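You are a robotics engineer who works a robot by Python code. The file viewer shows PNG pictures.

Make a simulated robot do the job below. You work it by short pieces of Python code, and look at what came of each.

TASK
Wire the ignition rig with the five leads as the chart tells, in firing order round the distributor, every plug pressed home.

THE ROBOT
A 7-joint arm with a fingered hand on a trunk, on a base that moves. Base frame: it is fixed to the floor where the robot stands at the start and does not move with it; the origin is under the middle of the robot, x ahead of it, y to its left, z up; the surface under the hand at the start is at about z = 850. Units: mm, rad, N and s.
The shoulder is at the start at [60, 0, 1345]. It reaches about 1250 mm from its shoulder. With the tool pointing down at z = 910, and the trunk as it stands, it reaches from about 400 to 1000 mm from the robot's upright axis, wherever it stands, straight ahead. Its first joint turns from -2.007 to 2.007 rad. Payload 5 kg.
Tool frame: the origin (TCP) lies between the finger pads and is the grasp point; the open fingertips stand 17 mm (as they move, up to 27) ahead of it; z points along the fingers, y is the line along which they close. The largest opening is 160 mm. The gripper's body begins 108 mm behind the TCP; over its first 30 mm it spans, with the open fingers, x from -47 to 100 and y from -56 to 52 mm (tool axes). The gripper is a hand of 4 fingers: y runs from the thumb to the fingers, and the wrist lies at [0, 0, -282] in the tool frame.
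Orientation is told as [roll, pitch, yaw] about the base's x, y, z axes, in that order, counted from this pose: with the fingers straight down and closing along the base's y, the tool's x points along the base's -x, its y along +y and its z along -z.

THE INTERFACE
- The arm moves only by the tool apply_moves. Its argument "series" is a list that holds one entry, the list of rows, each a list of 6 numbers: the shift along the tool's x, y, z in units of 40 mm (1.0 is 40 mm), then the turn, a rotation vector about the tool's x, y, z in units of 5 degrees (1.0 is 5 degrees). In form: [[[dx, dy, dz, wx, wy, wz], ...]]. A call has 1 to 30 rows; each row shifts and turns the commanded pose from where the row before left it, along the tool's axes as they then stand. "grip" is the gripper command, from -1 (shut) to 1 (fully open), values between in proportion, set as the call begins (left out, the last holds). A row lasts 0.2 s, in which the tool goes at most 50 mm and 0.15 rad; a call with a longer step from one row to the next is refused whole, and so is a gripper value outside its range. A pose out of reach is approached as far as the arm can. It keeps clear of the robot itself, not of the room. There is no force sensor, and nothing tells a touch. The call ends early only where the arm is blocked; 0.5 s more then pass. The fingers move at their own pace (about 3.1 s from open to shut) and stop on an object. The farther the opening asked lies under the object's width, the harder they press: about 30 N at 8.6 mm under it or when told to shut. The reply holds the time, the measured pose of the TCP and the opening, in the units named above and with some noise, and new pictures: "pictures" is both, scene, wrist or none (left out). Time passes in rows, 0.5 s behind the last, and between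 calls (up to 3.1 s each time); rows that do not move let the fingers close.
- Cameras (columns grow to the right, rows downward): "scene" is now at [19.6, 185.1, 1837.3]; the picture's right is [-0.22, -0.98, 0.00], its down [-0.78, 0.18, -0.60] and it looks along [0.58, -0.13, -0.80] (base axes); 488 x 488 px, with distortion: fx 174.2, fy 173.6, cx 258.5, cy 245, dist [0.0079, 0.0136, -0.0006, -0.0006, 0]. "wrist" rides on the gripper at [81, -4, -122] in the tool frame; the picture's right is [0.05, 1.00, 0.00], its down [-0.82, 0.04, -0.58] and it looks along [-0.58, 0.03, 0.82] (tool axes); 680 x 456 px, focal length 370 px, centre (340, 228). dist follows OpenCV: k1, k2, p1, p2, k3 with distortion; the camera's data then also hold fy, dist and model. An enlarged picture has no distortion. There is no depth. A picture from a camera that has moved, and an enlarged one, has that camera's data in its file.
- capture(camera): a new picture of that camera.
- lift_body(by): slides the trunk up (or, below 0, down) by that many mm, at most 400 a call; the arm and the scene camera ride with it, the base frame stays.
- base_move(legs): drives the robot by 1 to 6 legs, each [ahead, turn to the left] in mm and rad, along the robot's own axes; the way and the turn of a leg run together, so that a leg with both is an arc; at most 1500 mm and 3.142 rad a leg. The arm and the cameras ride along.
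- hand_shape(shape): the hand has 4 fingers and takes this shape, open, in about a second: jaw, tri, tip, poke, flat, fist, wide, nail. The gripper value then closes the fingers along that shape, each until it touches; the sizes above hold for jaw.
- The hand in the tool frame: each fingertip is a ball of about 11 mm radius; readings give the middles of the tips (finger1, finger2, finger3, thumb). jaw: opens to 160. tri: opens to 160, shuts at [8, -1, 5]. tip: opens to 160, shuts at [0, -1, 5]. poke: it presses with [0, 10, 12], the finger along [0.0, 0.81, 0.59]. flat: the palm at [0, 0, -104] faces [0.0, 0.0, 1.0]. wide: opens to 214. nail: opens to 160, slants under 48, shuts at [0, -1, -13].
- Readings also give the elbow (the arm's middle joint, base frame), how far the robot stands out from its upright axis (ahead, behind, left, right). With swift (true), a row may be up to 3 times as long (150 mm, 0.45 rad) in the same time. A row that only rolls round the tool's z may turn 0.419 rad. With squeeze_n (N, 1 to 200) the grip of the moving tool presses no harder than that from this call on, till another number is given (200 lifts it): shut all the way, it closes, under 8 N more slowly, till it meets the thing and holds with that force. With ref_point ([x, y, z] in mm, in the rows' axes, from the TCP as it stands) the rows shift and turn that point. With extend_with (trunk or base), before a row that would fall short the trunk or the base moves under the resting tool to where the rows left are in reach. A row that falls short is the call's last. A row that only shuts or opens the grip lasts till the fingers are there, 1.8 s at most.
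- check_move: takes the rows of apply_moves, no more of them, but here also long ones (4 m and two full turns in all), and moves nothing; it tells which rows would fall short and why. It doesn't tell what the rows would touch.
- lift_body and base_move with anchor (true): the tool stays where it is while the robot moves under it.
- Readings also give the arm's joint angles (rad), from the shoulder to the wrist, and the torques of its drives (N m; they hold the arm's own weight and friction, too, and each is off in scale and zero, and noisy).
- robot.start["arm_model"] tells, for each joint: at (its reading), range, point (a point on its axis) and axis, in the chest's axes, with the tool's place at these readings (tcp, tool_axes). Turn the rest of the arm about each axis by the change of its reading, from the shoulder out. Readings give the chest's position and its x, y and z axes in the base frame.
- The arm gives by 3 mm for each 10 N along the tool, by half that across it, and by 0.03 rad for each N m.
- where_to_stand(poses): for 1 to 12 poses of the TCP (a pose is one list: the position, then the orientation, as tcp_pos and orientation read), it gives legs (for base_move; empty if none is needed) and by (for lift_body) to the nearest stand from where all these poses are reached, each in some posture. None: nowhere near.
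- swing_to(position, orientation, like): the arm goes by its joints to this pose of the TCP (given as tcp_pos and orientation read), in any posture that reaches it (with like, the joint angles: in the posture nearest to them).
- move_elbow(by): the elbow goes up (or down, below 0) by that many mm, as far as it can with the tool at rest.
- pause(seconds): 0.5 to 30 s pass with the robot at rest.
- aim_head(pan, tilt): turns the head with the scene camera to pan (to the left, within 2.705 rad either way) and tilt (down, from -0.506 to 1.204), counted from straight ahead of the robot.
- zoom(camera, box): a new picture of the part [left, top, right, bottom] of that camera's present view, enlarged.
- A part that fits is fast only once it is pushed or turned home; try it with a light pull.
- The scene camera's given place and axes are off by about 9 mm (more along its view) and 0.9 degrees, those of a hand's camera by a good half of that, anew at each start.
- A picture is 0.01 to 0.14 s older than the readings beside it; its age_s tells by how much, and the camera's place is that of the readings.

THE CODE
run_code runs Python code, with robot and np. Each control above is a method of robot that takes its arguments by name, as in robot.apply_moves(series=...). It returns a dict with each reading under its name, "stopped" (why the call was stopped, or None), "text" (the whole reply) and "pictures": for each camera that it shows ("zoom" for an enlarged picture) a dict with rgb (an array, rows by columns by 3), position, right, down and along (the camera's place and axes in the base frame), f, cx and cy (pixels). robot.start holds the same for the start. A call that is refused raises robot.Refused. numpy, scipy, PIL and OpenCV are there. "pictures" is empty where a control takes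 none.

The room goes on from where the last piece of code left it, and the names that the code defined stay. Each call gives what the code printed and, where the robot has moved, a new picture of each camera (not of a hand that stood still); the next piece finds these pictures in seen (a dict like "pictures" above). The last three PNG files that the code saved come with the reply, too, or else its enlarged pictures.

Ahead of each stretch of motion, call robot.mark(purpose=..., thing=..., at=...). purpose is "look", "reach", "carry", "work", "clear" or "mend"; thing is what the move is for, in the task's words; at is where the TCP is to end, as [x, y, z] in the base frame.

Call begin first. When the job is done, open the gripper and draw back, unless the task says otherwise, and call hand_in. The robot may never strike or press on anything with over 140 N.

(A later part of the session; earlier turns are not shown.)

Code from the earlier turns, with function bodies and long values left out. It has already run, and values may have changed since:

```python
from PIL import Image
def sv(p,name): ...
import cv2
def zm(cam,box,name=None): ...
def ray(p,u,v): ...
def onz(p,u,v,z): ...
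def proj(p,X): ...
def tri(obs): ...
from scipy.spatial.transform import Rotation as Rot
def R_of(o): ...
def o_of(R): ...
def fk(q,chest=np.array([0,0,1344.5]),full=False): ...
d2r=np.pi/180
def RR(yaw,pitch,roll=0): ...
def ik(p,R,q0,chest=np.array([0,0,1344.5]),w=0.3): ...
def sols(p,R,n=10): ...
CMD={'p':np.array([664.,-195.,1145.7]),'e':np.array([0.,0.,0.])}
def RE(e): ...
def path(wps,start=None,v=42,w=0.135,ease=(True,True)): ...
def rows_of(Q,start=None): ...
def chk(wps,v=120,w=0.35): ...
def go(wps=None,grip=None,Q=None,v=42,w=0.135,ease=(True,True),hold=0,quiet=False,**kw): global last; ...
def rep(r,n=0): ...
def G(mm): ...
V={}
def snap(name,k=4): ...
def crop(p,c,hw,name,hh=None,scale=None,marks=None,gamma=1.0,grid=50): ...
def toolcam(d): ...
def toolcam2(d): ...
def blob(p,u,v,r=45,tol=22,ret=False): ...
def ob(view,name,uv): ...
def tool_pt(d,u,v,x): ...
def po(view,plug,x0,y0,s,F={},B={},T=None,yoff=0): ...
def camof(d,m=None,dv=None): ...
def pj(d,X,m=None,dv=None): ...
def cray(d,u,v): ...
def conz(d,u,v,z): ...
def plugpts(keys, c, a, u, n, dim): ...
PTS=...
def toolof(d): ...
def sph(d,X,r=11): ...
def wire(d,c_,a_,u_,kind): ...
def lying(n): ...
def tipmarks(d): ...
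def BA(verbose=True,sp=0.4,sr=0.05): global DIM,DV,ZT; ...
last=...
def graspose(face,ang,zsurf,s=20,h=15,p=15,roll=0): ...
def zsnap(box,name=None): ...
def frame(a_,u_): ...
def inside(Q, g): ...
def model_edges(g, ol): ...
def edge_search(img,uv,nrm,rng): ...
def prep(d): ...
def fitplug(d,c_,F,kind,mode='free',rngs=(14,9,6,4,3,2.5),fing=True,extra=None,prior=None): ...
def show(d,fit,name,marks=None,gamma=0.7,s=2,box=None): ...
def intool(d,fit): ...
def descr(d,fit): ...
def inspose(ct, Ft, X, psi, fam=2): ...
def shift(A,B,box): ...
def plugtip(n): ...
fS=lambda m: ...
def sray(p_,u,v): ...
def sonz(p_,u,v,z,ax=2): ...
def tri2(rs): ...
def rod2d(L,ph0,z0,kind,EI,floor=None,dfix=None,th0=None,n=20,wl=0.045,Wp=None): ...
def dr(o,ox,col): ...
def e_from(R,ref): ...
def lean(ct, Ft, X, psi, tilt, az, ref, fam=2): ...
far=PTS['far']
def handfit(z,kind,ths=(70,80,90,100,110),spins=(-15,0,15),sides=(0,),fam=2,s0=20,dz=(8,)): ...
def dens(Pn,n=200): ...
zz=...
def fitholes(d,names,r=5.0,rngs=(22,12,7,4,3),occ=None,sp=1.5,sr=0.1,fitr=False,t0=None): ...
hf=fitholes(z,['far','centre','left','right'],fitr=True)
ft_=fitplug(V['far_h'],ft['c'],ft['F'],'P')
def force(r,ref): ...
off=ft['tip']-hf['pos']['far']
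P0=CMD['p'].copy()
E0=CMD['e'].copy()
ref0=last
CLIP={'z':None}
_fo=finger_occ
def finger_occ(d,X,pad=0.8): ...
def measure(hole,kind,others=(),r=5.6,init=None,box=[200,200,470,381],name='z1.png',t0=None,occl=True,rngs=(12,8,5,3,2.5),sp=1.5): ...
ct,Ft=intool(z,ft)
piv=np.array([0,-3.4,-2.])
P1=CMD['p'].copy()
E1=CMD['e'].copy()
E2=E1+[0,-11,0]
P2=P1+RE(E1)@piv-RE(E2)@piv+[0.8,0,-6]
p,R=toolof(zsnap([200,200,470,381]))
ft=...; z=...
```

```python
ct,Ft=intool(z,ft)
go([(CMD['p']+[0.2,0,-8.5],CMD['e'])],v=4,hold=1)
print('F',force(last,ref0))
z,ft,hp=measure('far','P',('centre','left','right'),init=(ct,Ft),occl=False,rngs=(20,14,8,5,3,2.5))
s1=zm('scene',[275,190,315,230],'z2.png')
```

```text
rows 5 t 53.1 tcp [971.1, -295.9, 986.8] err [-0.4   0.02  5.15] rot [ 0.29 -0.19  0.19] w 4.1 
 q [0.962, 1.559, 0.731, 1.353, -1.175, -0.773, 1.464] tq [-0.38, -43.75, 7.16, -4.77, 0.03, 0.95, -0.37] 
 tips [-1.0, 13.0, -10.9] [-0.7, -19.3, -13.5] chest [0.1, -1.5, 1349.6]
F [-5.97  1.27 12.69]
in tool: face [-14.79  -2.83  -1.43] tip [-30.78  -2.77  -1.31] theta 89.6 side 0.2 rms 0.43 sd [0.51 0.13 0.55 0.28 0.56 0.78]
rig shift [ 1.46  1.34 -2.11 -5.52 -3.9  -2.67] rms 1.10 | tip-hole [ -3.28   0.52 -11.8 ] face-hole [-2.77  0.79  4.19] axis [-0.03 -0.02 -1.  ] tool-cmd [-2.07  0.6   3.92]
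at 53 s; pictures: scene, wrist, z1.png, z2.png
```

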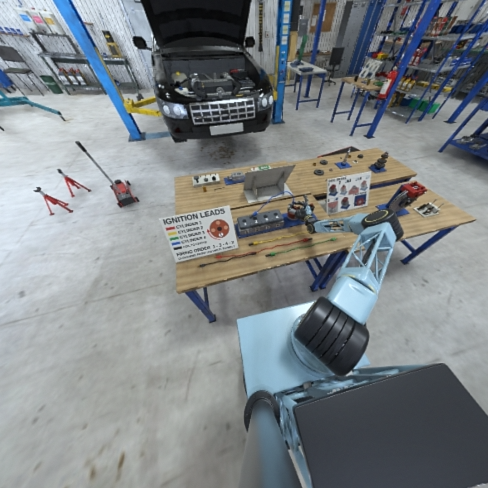

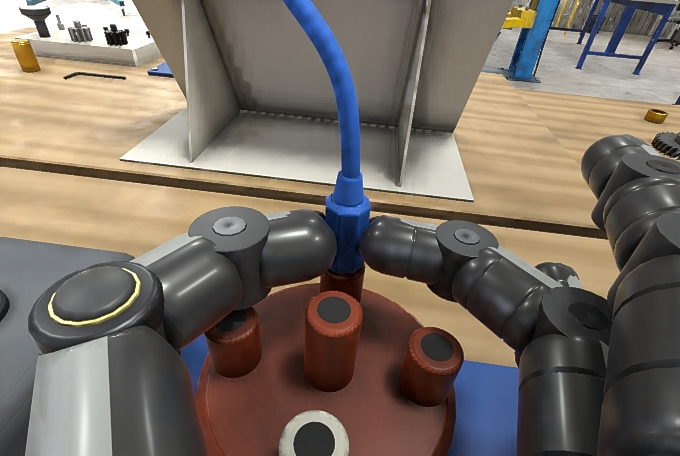

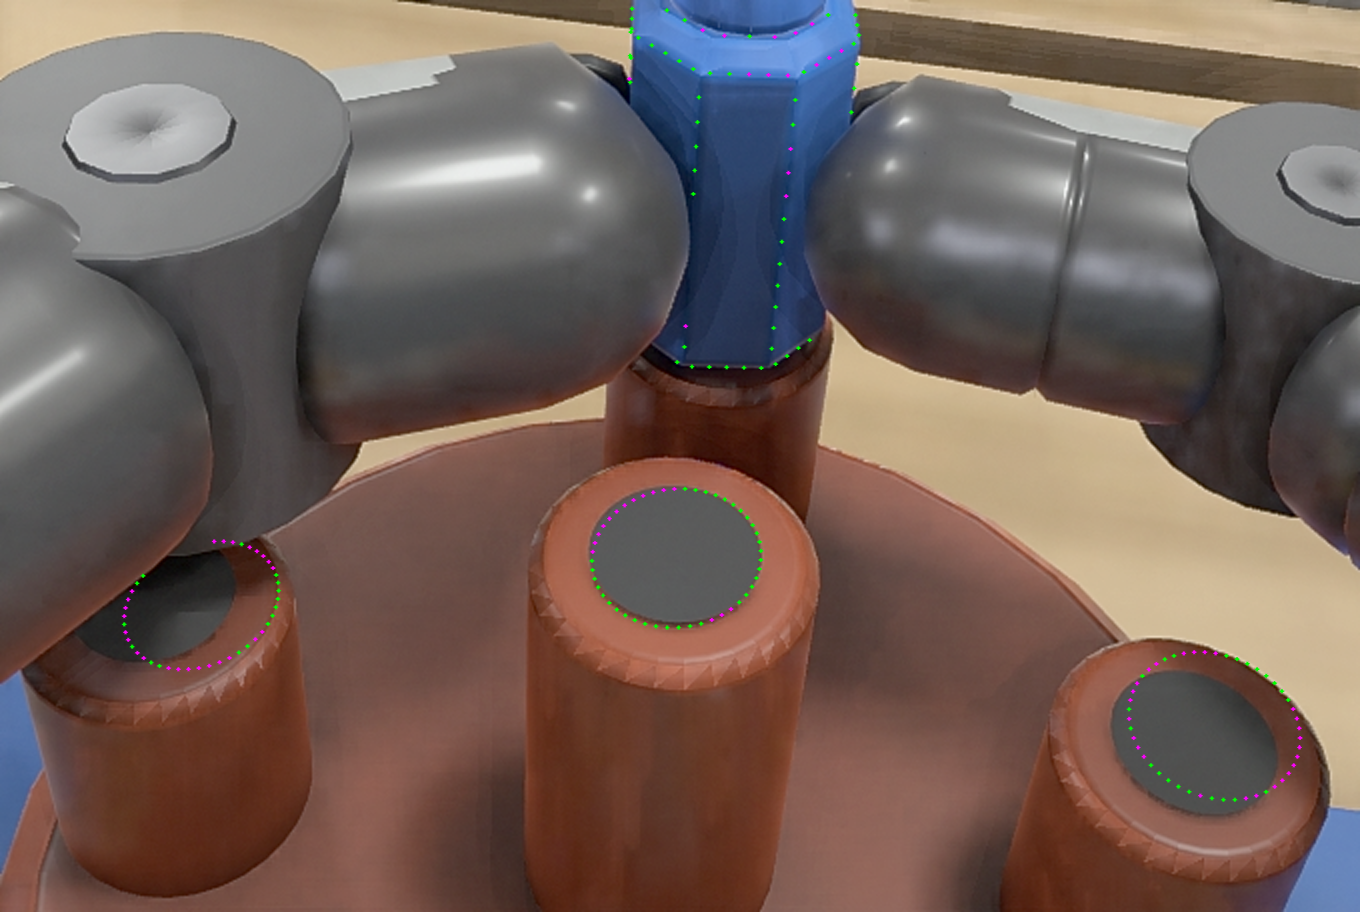

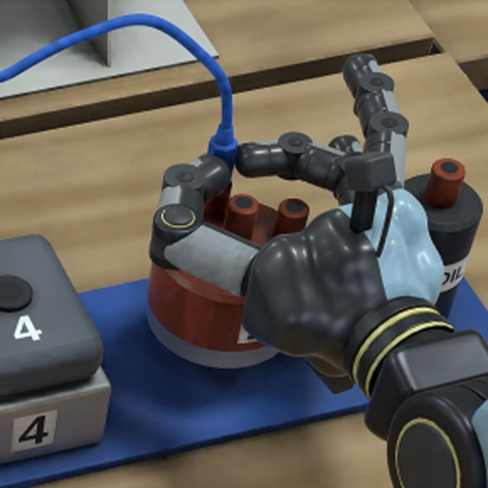

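```python
def holes_ms(z,names,r=5.6,occ=None,sp=1.5,fitr=False):
    # coarse search over image-plane shifts, then a stiff-rotation refinement
    img=prep(z);Gm=np.sqrt(sum(cv2.Sobel(img[...,k],cv2.CV_32F,1,0)**2+cv2.Sobel(img[...,k],cv2.CV_32F,0,1)**2 for k in range(3)));Gm=cv2.GaussianBlur(np.minimum(Gm,np.percentile(Gm,99)),(0,0),1.2)
    t=np.arange(0,360,7.5)*d2r;U=np.c_[np.cos(t),np.sin(t),0*t];X=np.vstack([np.array(PTS[n])+U*(r[n] if isinstance(r,dict) else r) for n in names]);o,C=camof(z);best=(-1,None)
    w_=X.mean(0)-o;w_/=np.linalg.norm(w_);e1=C[:,0]-w_*(w_@C[:,0]);e1/=np.linalg.norm(e1);e2=np.cross(w_,e1)
    for dw in (-1.5,0,1.5):
      for du in np.arange(-4,4.1,0.25):
        for dv_ in np.arange(-4,4.1,0.25):
            T_=e1*du+e2*dv_+w_*dw;q=(X+T_-o)@C;u=z['cx']+z['f']*q[:,0]/q[:,2];v=z['cy']+z['f']*q[:,1]/q[:,2]
            ok=(u>1)&(v>1)&(u<img.shape[1]-1)&(v<img.shape[0]-1);s_=Gm[v[ok].astype(int),u[ok].astype(int)].sum()
            if s_>best[0]:best=(s_,T_)
    return fitholes(z,names,r=r,occ=occ,rngs=(5,4,3),t0=best[1],sp=sp,sr=0.02,fitr=fitr)
def measure(hole,kind,others=(),r=5.6,init=None,box=[200,190,480,378],name='z1.png',occl=True,rngs=(12,8,5,3,2.5),sp=1.5):
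    z=zsnap(box);p,R=toolof(z)
    f0=dict(c=p+R@init[0],F=R@init[1],kind=kind)
    h=holes_ms(z,[hole]*occl+list(others),r=r,occ=f0,sp=sp)
    hp=PTS[hole]+h['x'][:3]
    CLIP['z']=hp[2]+0.5
    try: f1=fitplug(z,f0['c'],f0['F'],kind,rngs=rngs)
    finally: CLIP['z']=None
    descr(z,f1)
    print('rig shift',h['x'][:6],'rms %.2f'%h['rms'],'| tip-hole',f1['tip']-hp,'face-hole',f1['c']-hp,'axis',np.round(f1['F'][:,2],3),'tool-cmd',p-CMD['p'])
    show(z,[f1,h],name);return z,f1,hp
z,ft,hp=measure('far','P',('centre','right','near'),init=intool(z,ft),occl=False,box=[130,175,550,456.6])
zz=zsnap([290,235,400,309]);show(zz,None,'z2.png',gamma=0.55)
```

```text
Traceback (most recent call last):
  File "code44", line 24, in <module>
    z,ft,hp=measure('far','P',('centre','right','near'),init=intool(z,ft),occl=False,box=[130,175,550,456.6])
            ~~~~~~~^^^^^^^^^^^^^^^^^^^^^^^^^^^^^^^^^^^^^^^^^^^^^^^^^^^^^^^^^^^^^^^^^^^^^^^^^^^^^^^^^^^^^^^^^^
  File "code44", line 14, in measure
    z=zsnap(box);p,R=toolof(z)
  File "code27", line 2, in zsnap
    z=robot.zoom(camera='wrist',box=[float(x) for x in box])['pictures']['zoom']
      ~~~~~~~~~~^^^^^^^^^^^^^^^^^^^^^^^^^^^^^^^^^^^^^^^^^^^^
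Refused: 456.6 is not a number from 0 to 456
at 53 s; pictures: none, as the robot has not moved
```

```python
z,ft,hp=measure('far','P',('centre','right'),init=intool(z,ft),occl=False)
zz=zsnap([290,235,400,309]);show(zz,None,'z2.png',gamma=0.55)
```

```text
in tool: face [-14.85  -2.83  -1.36] tip [-30.85  -2.77  -1.25] theta 89.6 side 0.2 rms 0.52 sd [0.32 0.12 0.34 0.27 0.47 0.69]
rig shift [-0.48  2.04 -0.15  0.01 -0.   -0.  ] rms 0.18 | tip-hole [ -1.29  -0.17 -13.84] face-hole [-0.77  0.1   2.15] axis [-0.03 -0.02 -1.  ] tool-cmd [-2.07  0.6   3.92]
at 53 s; pictures: z1.png, z2.png
```

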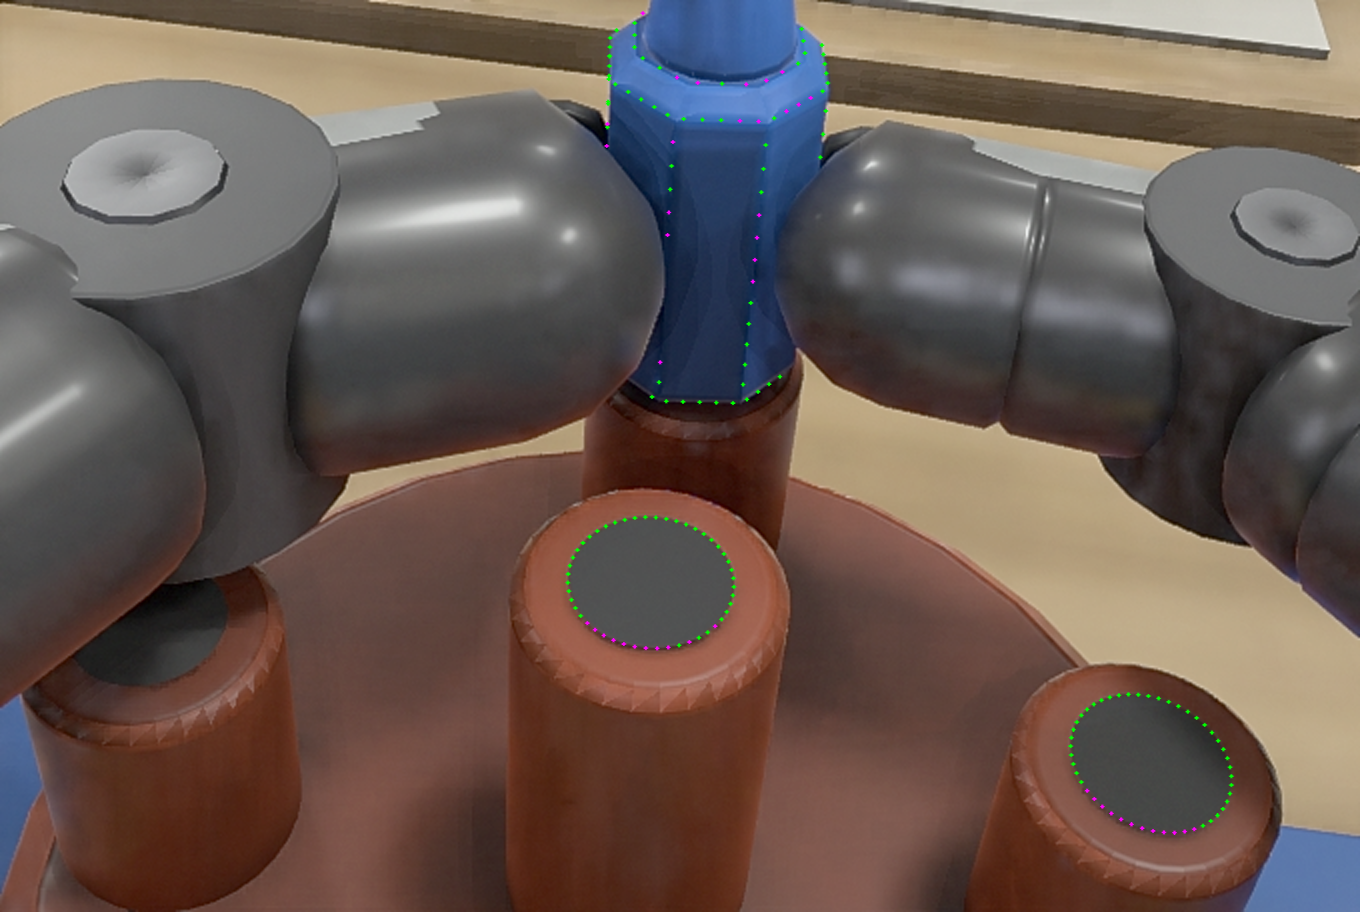

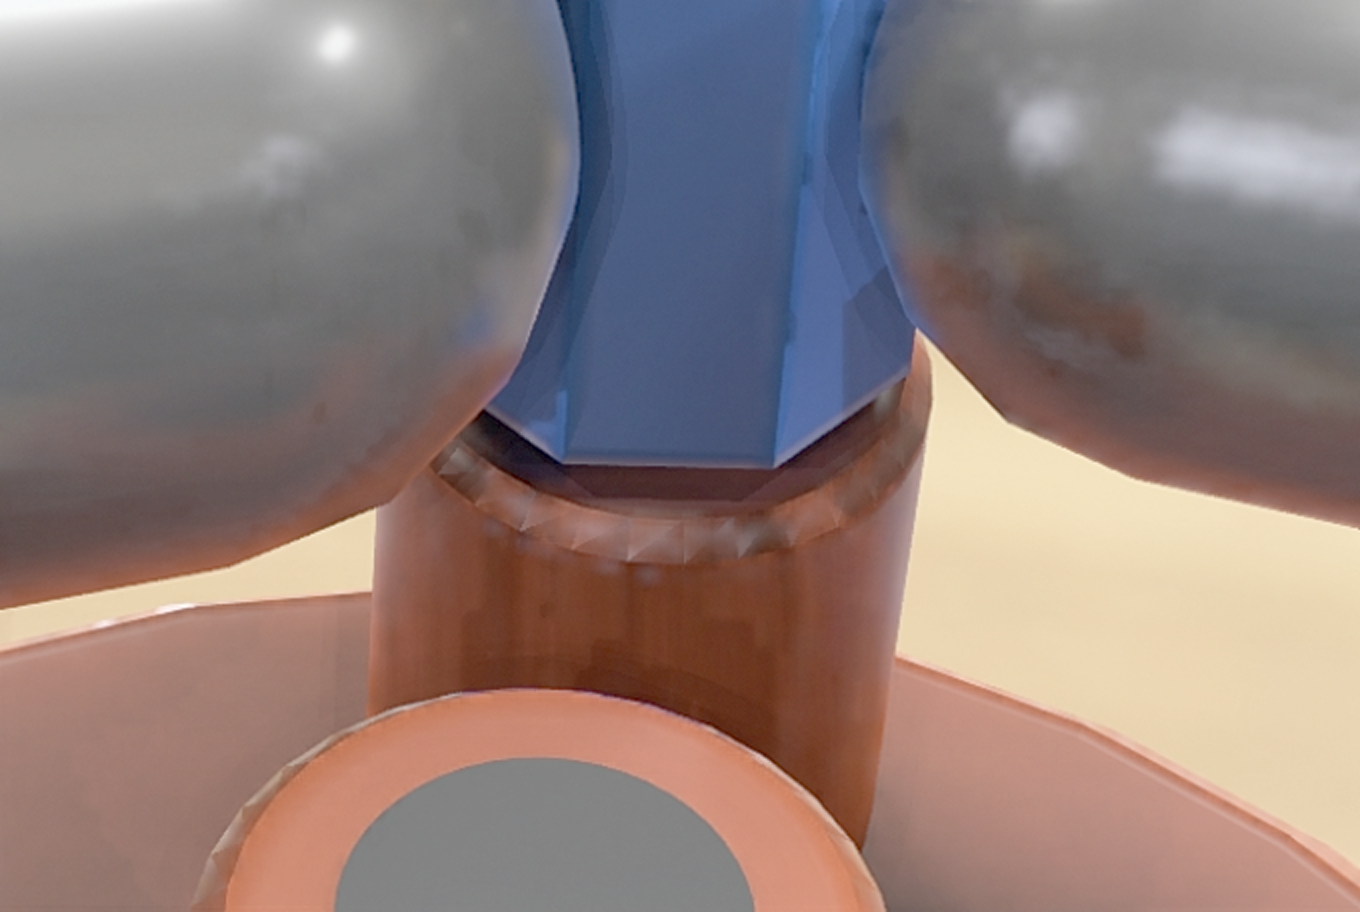

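```python
P=CMD['p'].copy();E=CMD['e'].copy();Rz_=RE(E)[:,2]
Pn=P+[0,0,11.5]+Rz_*10.2
robot.mark(purpose='work',thing='blue lead, pin plug: deeper grip to press it home',at=Pn.tolist())
go(Q=np.array([np.r_[P+[0,0,3],E],np.r_[P+[0,0,5],E],np.r_[P+[0,0,8]+Rz_*2,E],np.r_[P+[0,0,11]+Rz_*7,E],np.r_[Pn,E]]),grip=G(23))
print(last['fingertips']);ref1=last
p,R=toolof(zsnap([200,200,470,381]))
z,ft,hp=measure('far','P',('centre','right'),init=(R.T@(PTS['far']+[-0.5,1.5,2]-p),R.T@ft['F']),occl=False,rngs=(24,16,12,8,5,3,2.5))
```

```text
rows 5 t 54.5 tcp [981.3, -294.5, 992.3] err [-0.24 -0.35 -0.39] rot [ 0.31 -0.06  0.07] w 23.9 
 q [0.955, 1.555, 0.749, 1.339, -1.173, -0.749, 1.466] tq [0.11, -52.39, 10.87, -5.91, -0.21, -2.74, -0.33] 
 tips [-0.3, 22.7, -12.4] [-0.2, -26.7, -14.2] chest [0.5, 0.2, 1348.6]
[[29.2, 119.1, -12.2], [-0.3, 22.7, -12.4], [-30.2, 115.8, -8.6], [-0.2, -26.7, -14.2]]
in tool: face [-22.44  -2.51 -11.76] tip [-38.44  -2.54 -11.64] theta 89.6 side -0.1 rms 0.18 sd [0.17 0.04 0.21 0.11 0.27 0.34]
rig shift [-0.98  2.02  0.31  0.   -0.    0.  ] rms 0.15 | tip-hole [ -0.49   0.   -14.94] face-hole [0.07 0.19 1.05] axis [-0.04 -0.01 -1.  ] tool-cmd [-1.25  1.17 -0.65]
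at 54 s; pictures: scene, wrist, z1.png
```

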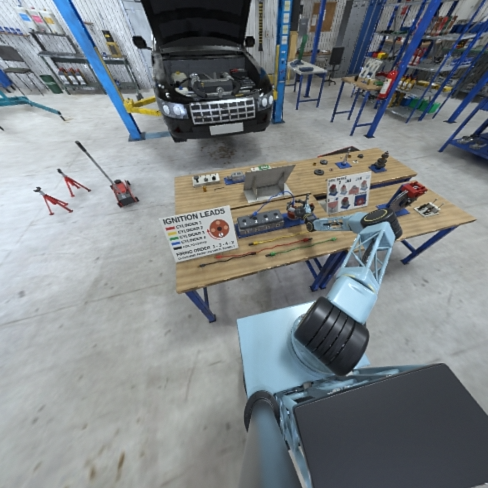

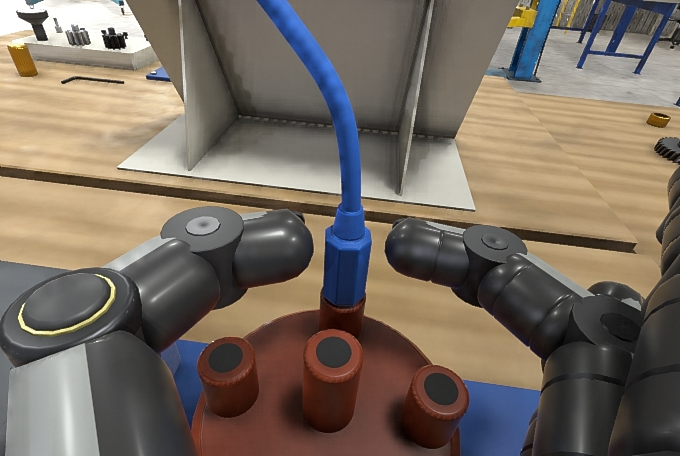

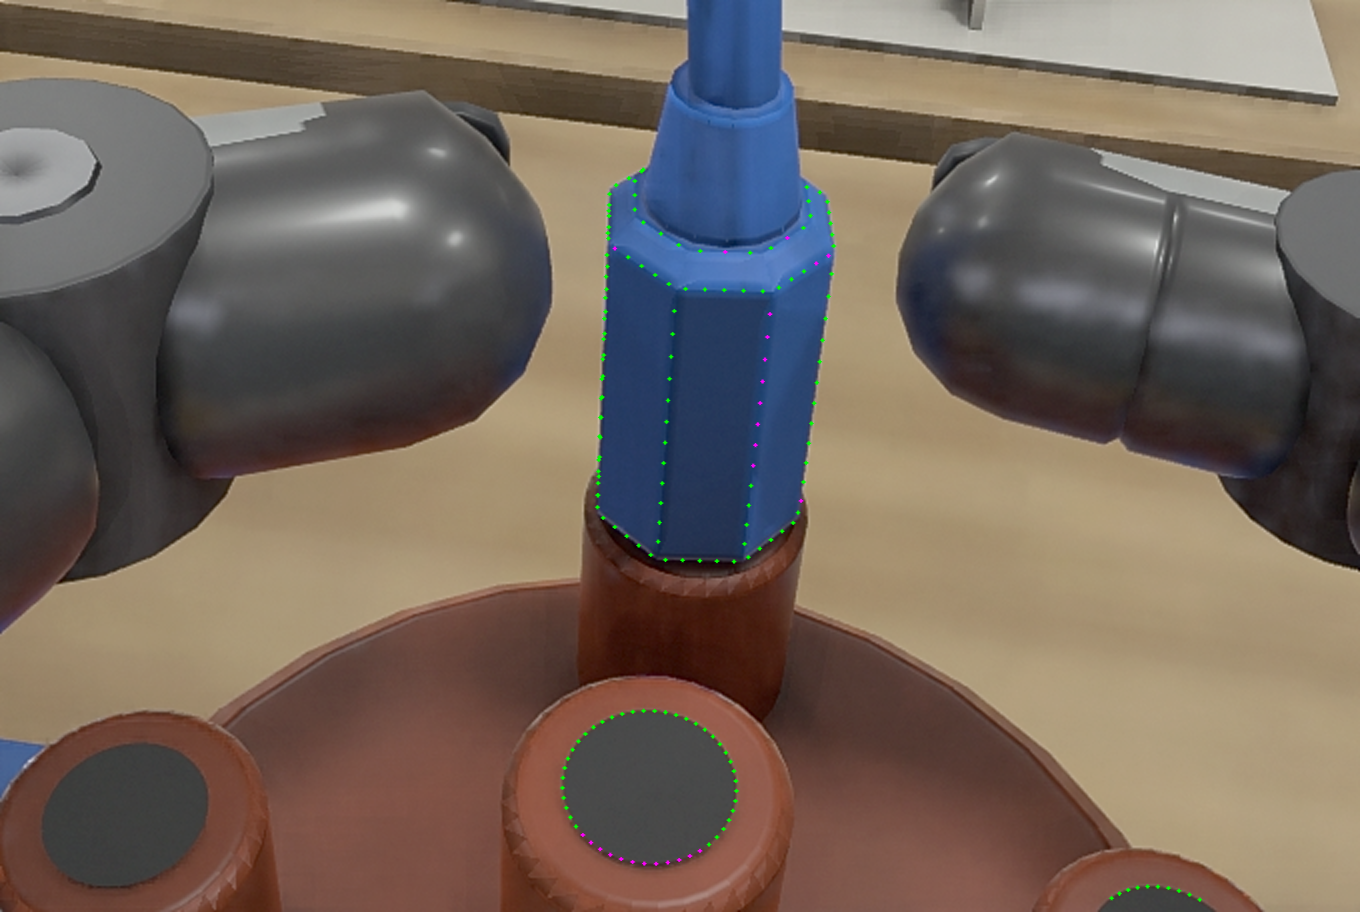

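```python
ct,Ft=intool(z,ft);P=CMD['p'].copy()
robot.mark(purpose='work',thing='blue lead, pin plug: press home',at=(P-[0,0,1]).tolist())
Q=np.array([np.r_[P+[0,0,dz],E] for dz in (0,0,0,-2,-4.5,-7,-8.5,-8.5)])
go(Q=Q,grip=-1,squeeze_n=200)
print('F',force(last,ref1),last['fingertips'])
z,ft,hp=measure('far','P',('centre','right'),init=(ct,Ft),occl=False,rngs=(20,14,8,5,3,2.5))
zz=zsnap([290,255,400,329]);show(zz,None,'z2.png',gamma=0.55)
```

```text
rows 8 t 56.6 tcp [982.2, -293.8, 991.1] err [0.66 0.35 6.91] rot [ 0.36 -0.17  0.01] w 10.5 
 q [0.951, 1.562, 0.747, 1.33, -1.175, -0.752, 1.47] tq [1.97, -42.7, 5.32, -4.69, 0.29, 1.82, -0.38] 
 tips [-0.3, 14.0, -12.6] [-0.4, -17.9, -15.2] chest [-0.9, 0.7, 1347.6]
F [-4.37  1.89 14.81] [[30.9, 95.7, 4.4], [-0.3, 14.0, -12.6], [-29.6, 106.3, -0.2], [-0.4, -17.9, -15.2]]
in tool: face [-20.57  -3.64 -17.22] tip [-36.2   -4.79 -20.48] theta 101.8 side -4.1 rms 1.00 sd [0.46 0.08 0.66 0.32 0.9  0.85]
rig shift [ 0.02  2.03  0.48  0.   -0.    0.  ] rms 0.13 | tip-hole [ -9.41   0.53 -13.98] face-hole [-5.38  0.19  1.5 ] axis [-0.25  0.02 -0.97] tool-cmd [-0.26  0.96  6.42]
at 57 s; pictures: scene, wrist, z1.png, z2.png
```

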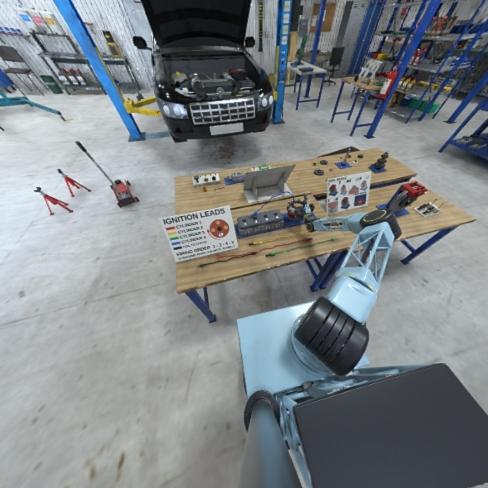

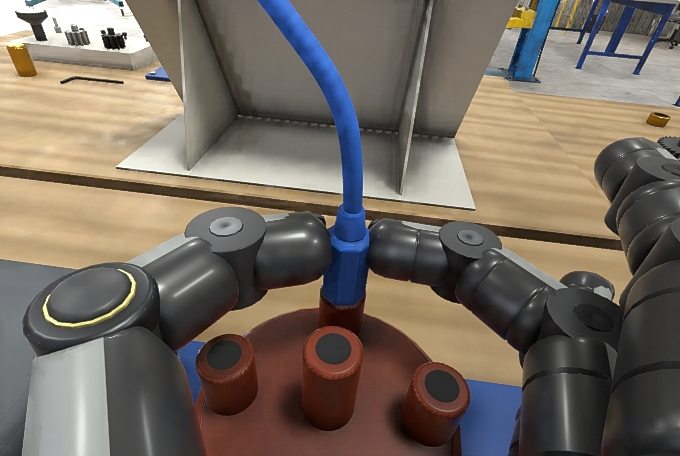

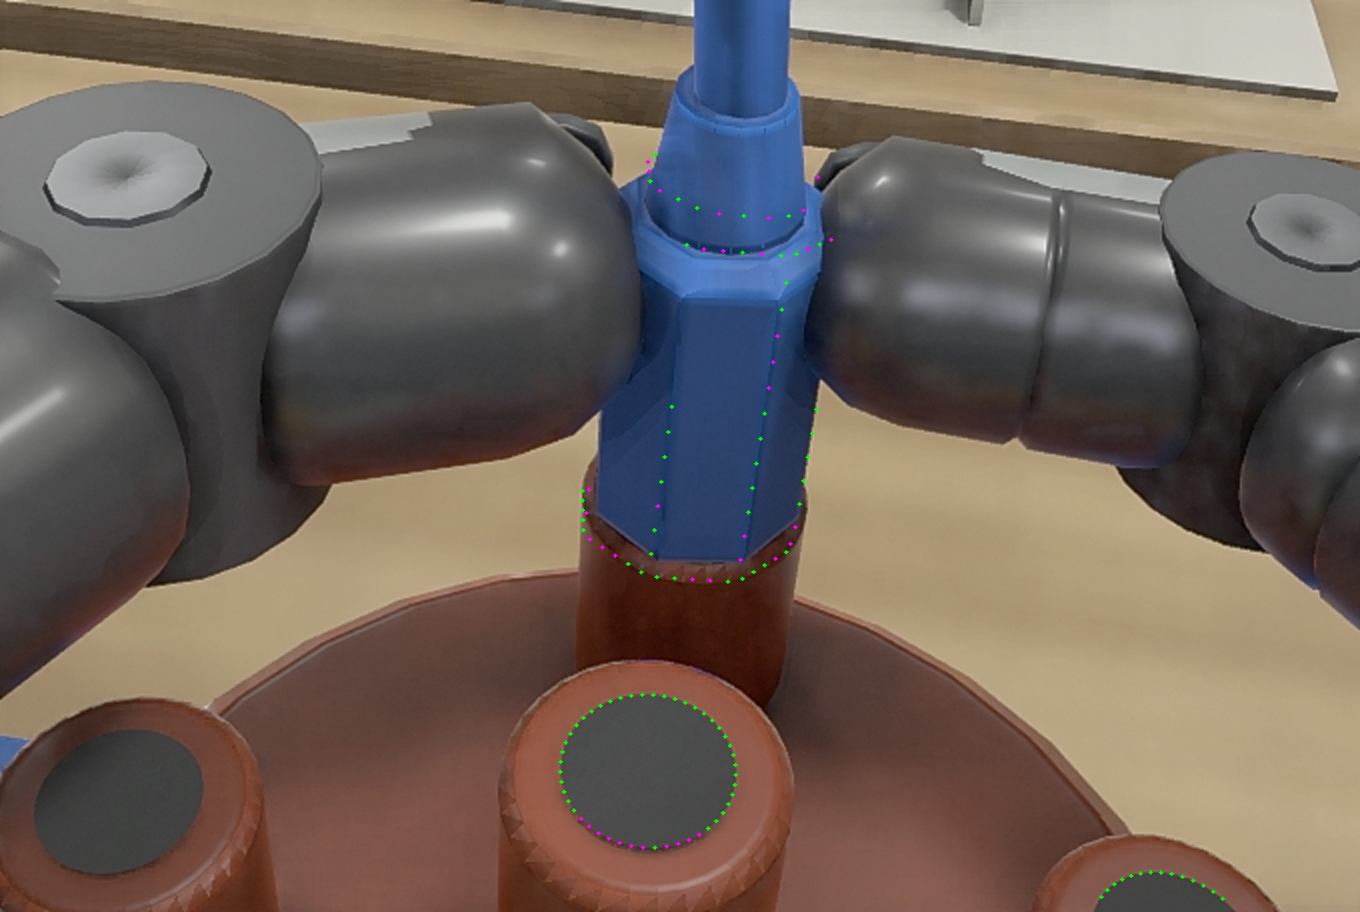

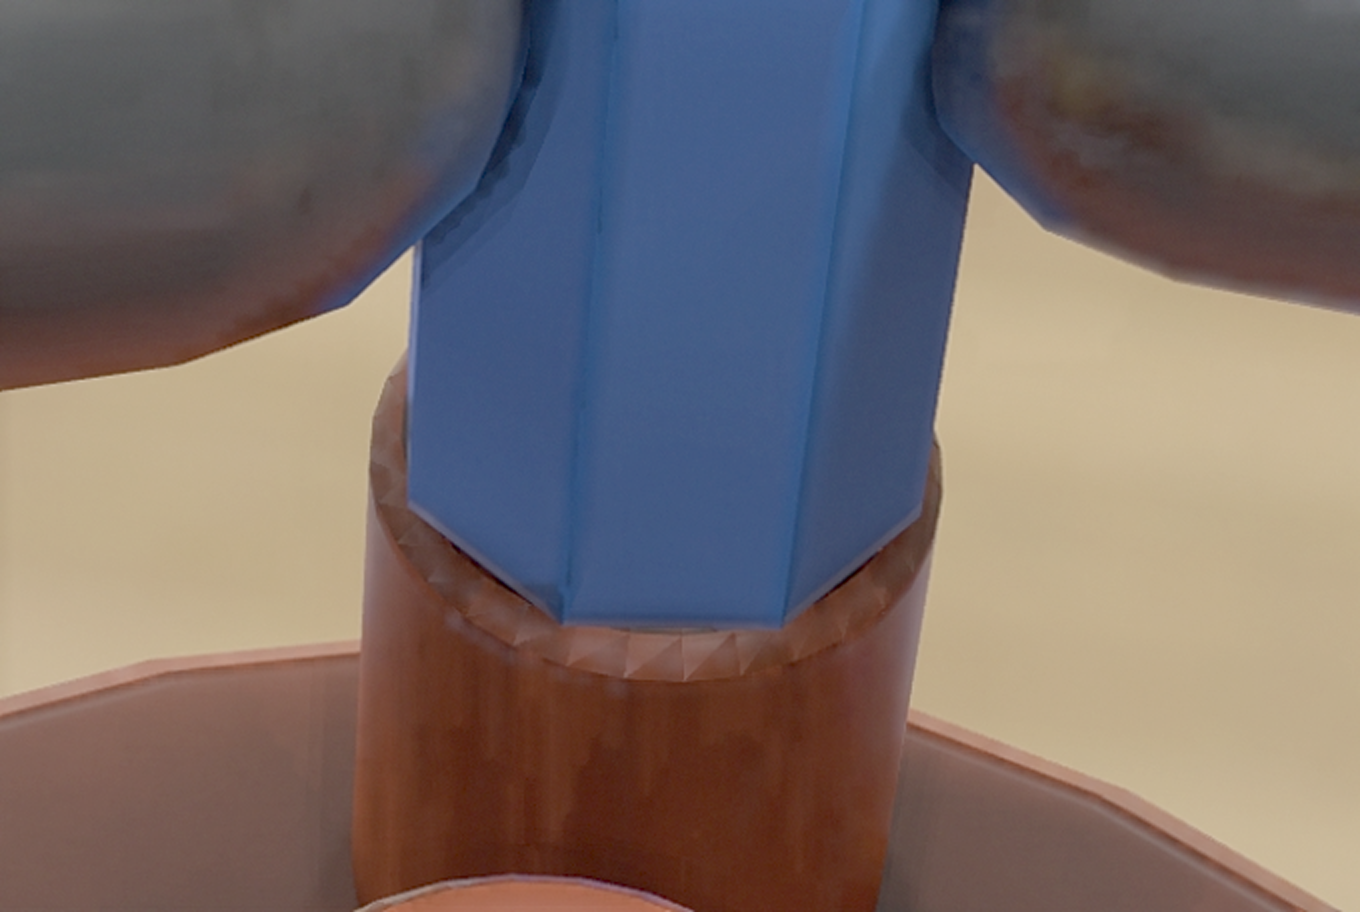

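```python
def seated(hole,kind,others,r=5.6,box=[200,190,480,378],name='z1.png',spin=None,gaps=(-0.5,0.5,1.5,3),occl=False,quiet=False):
    z=zsnap(box);p,R=toolof(z)
    h=holes_ms(z,[hole]*occl+list(others),r=r);hp=PTS[hole]+h['x'][:3];best=None
    u0=-R[:,2] if spin is None else spin
    CLIP['z']=hp[2]+50*0-1
    try:
        for gp_ in gaps:
            for sp_ in (-15,0,15):
                F=frame(np.array([0,0,-1.]),u0)@Rot.from_euler('z',sp_*d2r).as_matrix()
                f1=fitplug(z,hp+[0,0,gp_],F,kind,rngs=(6,4,3,2.5),prior=lambda cc,FF:np.r_[(cc-hp)[:2]*3,FF[:2,2]*20])
                s_=float((f1['w']*(np.abs(f1['r'])<1.0)).sum())
                if best is None or s_>best[0]:best=(s_,f1)
    finally: CLIP['z']=None
    f1=best[1];descr(z,f1)
    print('rig shift',h['x'][:3],'rms %.2f'%h['rms'],'face-hole',f1['c']-hp,'axis',np.round(f1['F'][:,2],3),'tool-cmd',p-CMD['p'])
    show(z,[f1,h],name);return z,f1,hp
z,ft,hp=seated('far','P',('centre','right'))
P=CMD['p'].copy()
robot.mark(purpose='work',thing='blue lead, pin plug: light pull to check',at=(P+[0,0,7]).tolist())
go(Q=np.array([np.r_[P+[0,0,dz],E] for dz in (3.5,7,9.5)]))
print('F',force(last,ref1))
z,ft,hp=seated('far','P',('centre','right'))
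zz=zsnap([290,255,400,329]);show(zz,None,'z2.png',gamma=0.55)
```

```text
in tool: face [-22.56  -2.57 -11.83] tip [-38.56  -2.83 -11.81] theta 90.0 side -0.9 rms 0.27 sd [0.22 0.06 0.3  0.31 0.39 0.66]
rig shift [0.02 2.03 0.48] rms 0.11 face-hole [ 0.03  0.06 -0.7 ] axis [-0.04  0.   -1.  ] tool-cmd [-0.26  0.96  6.42]
rows 3 t 57.9 tcp [982.0, -291.8, 991.5] err [ 0.46  2.35 -2.19] rot [0.31 0.06 0.13] w 10.4 
 q [0.955, 1.555, 0.747, 1.34, -1.171, -0.752, 1.466] tq [0.72, -60.72, 14.91, -9.32, -0.2, -5.99, -0.3] 
 tips [-0.3, 14.0, -12.6] [-0.4, -17.9, -15.2] chest [1.4, -0.2, 1347.4]
F [  0.34   1.53 -10.41]
in tool: face [-21.5   -2.61 -12.95] tip [-37.48  -2.85 -12.19] theta 87.3 side -0.8 rms 0.57 sd [0.35 0.07 0.44 0.21 0.41 0.66]
rig shift [-0.32  1.85  0.69] rms 0.06 face-hole [-1.29  0.01  1.01] axis [ 0.    0.01 -1.  ] tool-cmd [-0.79  0.92 -2.31]
at 58 s; pictures: scene, wrist, z1.png, z2.png
```

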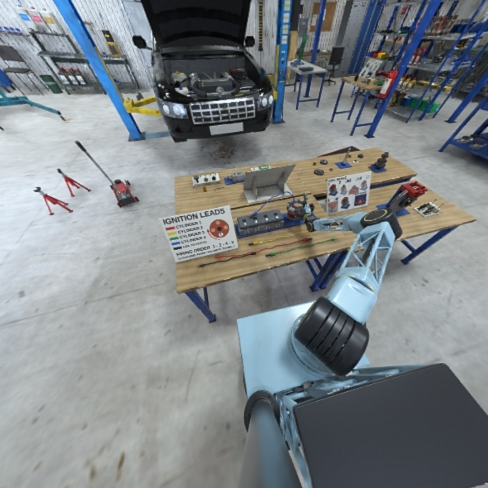

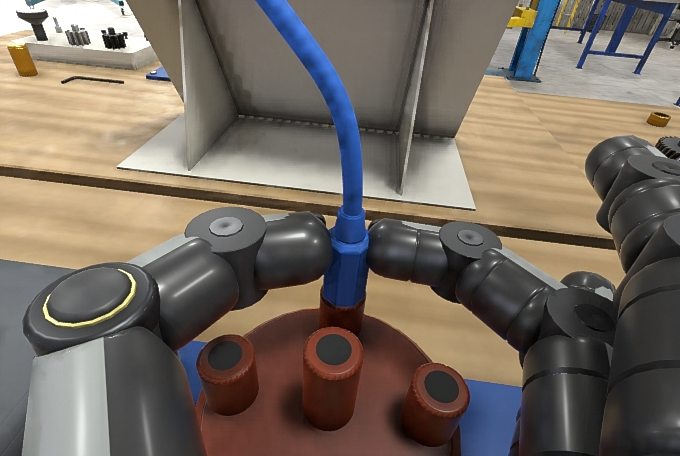

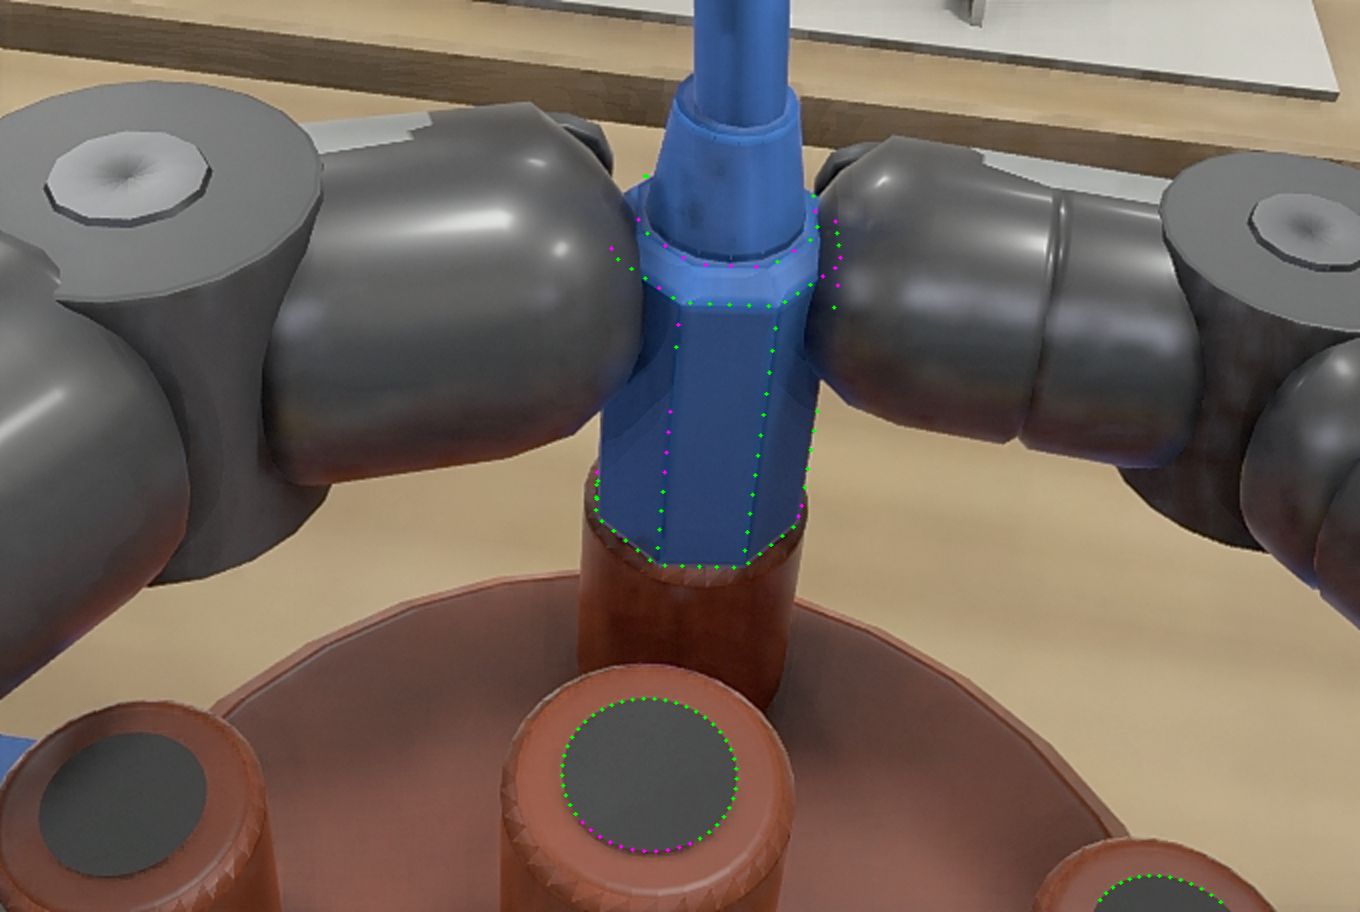

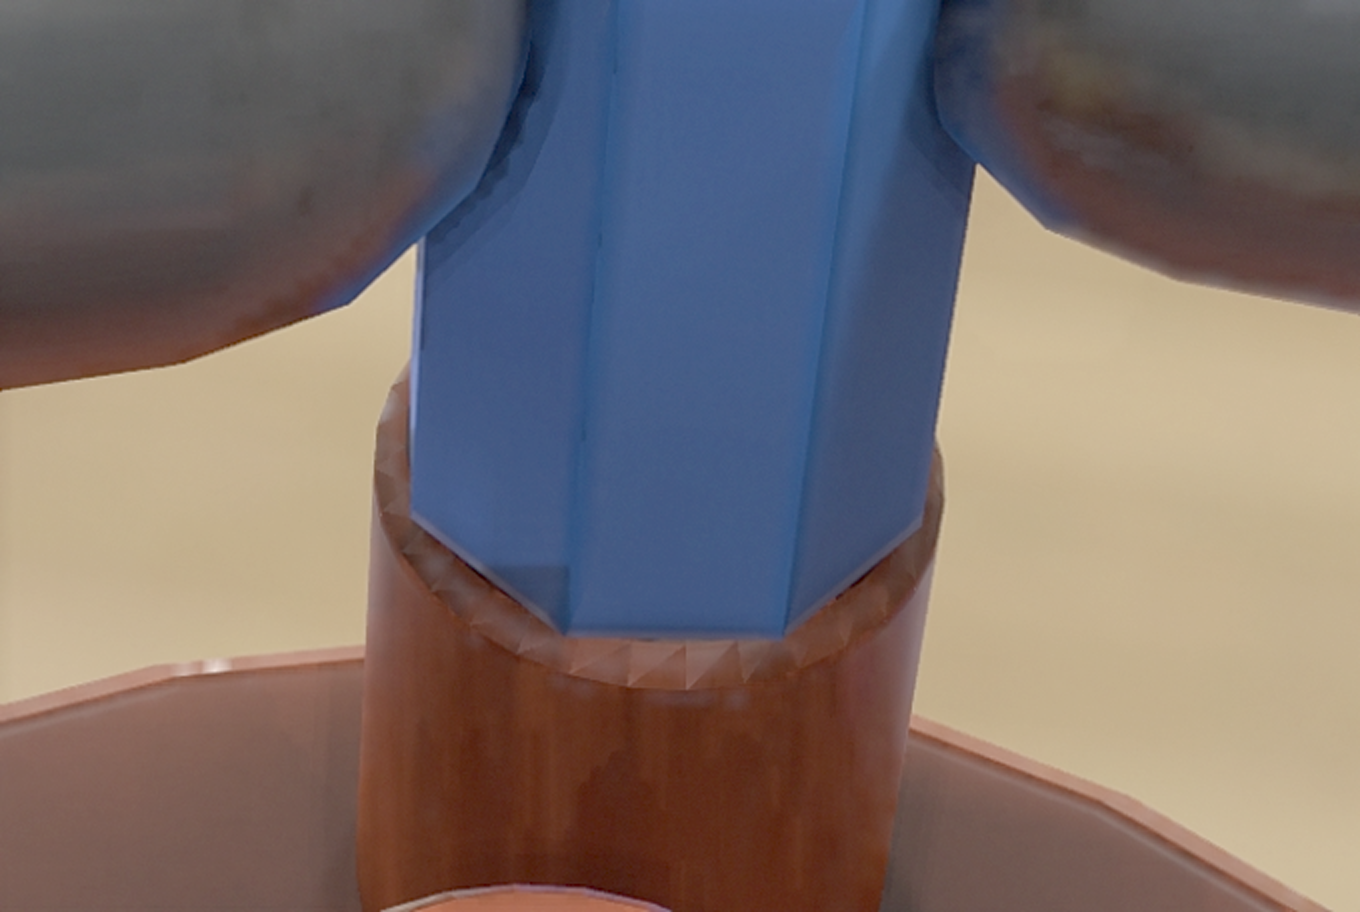

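```python
sB=zm('scene',[243,203,273,233]);show(sB,None,'z1.png',gamma=0.8,s=2)
sB2=zm('scene',[235,185,305,255]);sv(sB2,'z2.png')
print(CMD)
P=CMD['p'].copy();E=CMD['e'].copy();Rz_=RE(E)[:,2]
Wt=[(P-Rz_*45+[0,0,18],E),((870,-250,1090),(-195,65,0)),((880,-90,1120),(-240,30,0)),((922,20,1040),(-262,15,0)),((925,10,960),(-262,15,0)),((925,0,1040),(-255,35,0)),((915,-100,1040),(-235,68,0)),((932,-156,1020),(-225,80,0)),((932,-156,970),(-225,80,0))]
Q=chk(Wt,v=80,w=0.22)
```

```text
{'p': array([ 981.54, -294.15,  993.69]), 'e': array([-170.  ,   87.41,    0.75])}
18 every row is in reach
fingertips at the last pose, as now bent (base frame): [[871.0, -229.0, 999.0], [913.0, -156.0, 973.0], [852.0, -227.0, 941.0], [935.0, -132.0, 973.0]]
at 58 s; pictures: scene, wrist, z1.png, z2.png
```

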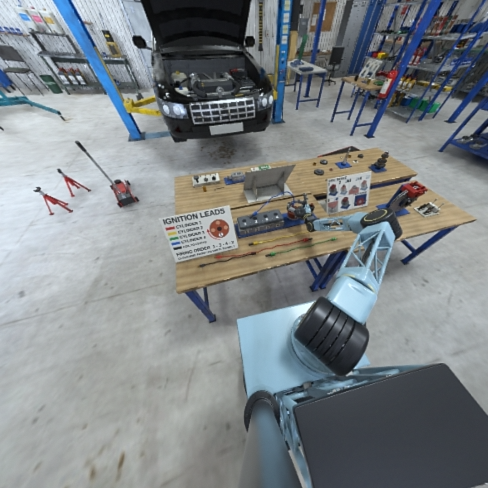

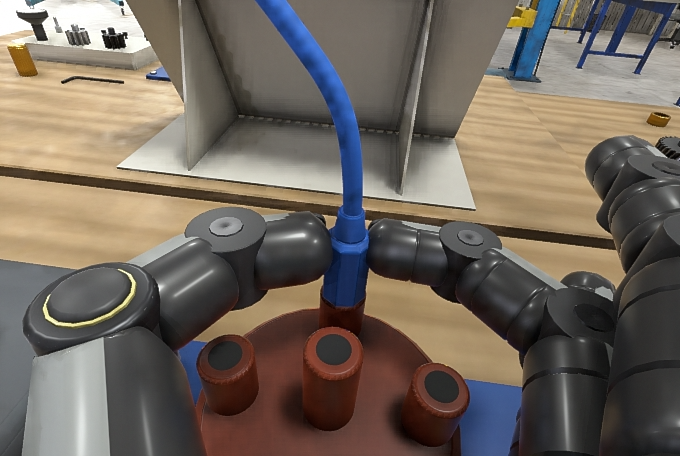

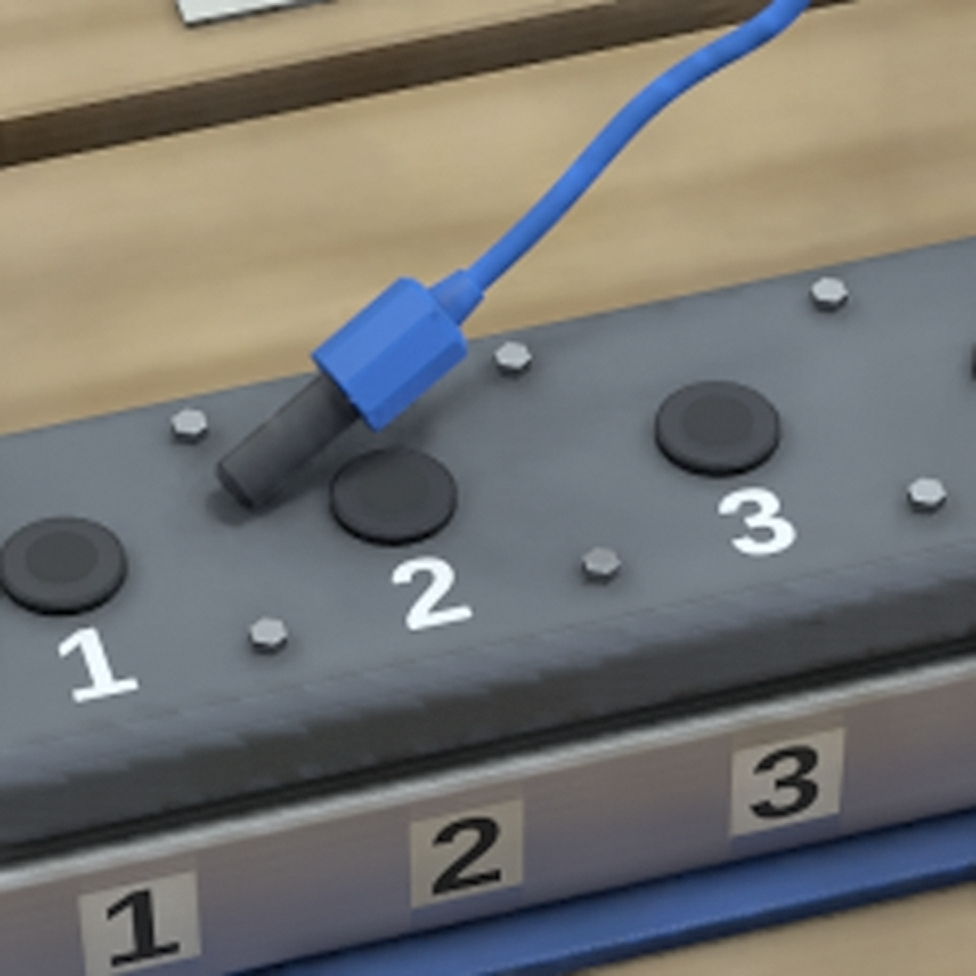

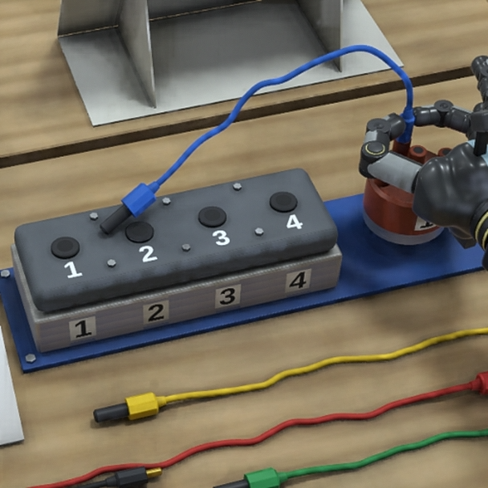

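```python
tipB=sonz(sB,233/2,490/2,951);o_,x_=sray(sB,437/2,318/2)
az=np.arctan2(tipB[1]-far[1],tipB[0]-far[0])
ts=np.arange(1100,1400,0.5);cand=o_+ts[:,None]*x_;dd=np.linalg.norm(cand-tipB,axis=1)
for i in np.where(np.diff(np.sign(dd-64)))[0]: print(cand[i],(tipB-cand[i])/64)
print(tipB,np.degrees(az),dd.min(),cand[dd.argmin()])
aB=np.array([np.cos(az)*np.cos(28*d2r),np.sin(az)*np.cos(28*d2r),-np.sin(28*d2r)]);pin=tipB-aB*55;print(pin)
NP=np.array([-0.5,-2.0,-12.8])
eH=np.array([np.degrees(az)-360,16,0]);pH=pin-RE(eH)@(NP+[0,0,62])
robot.mark(purpose='clear',thing='blue lead, pin plug',at=(P-Rz_*45+[0,0,42]).tolist())
Qa=np.array([np.r_[P+[0,0,-1.5],E]])
Qb=path([(P-Rz_*8+[0,0,14],E),(P-Rz_*45+[0,0,42],E)],start={'p':Qa[-1][:3],'e':E},v=22,ease=(True,False))
Qc=path([((872,-235,1085),(-195,66,0)),((875,-90,1110),(-238,34,0)),(pH,eH)],start={'p':Qb[-1][:3],'e':E},ease=(False,True))
go(Q=np.vstack([Qa,Qb]),grip=G(36),quiet=True)
robot.mark(purpose='reach',thing='blue lead, boot',at=(pin-RE(eH)@NP).tolist())
go(Q=Qc)
h1=snap('bb_h');Image.fromarray(h1['rgb']).resize((1360,912)).save('z1.png')
s1=zm('scene',[235,175,325,265],'z2.png')
```

```text
[927.3   -1.29 989.12] [-0.09  0.8  -0.6 ]
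[947.09  -5.42 970.48] [-0.4   0.86 -0.3 ]
[921.67  49.89 951.  ] 97.68853675451368 62.491811975120434 [937.38  -3.39 979.63]
[928.16   1.76 976.82]
rows 17 t 63.9 tcp [923.6, 13.2, 1025.2] err [-0.83 -1.26  0.95] rot [ 0.03  0.28 -0.02] w 36.3 
 q [0.297, 1.278, 0.874, 1.114, 1.936, -1.267, 0.527] tq [-0.31, -55.58, 9.56, -10.69, -0.44, -0.46, -0.19] 
 tips [-0.2, 28.4, -11.8] [0.2, -31.1, -14.0] chest [0.4, 0.9, 1350.5]
at 64 s; pictures: scene, wrist, z1.png, z2.png
```

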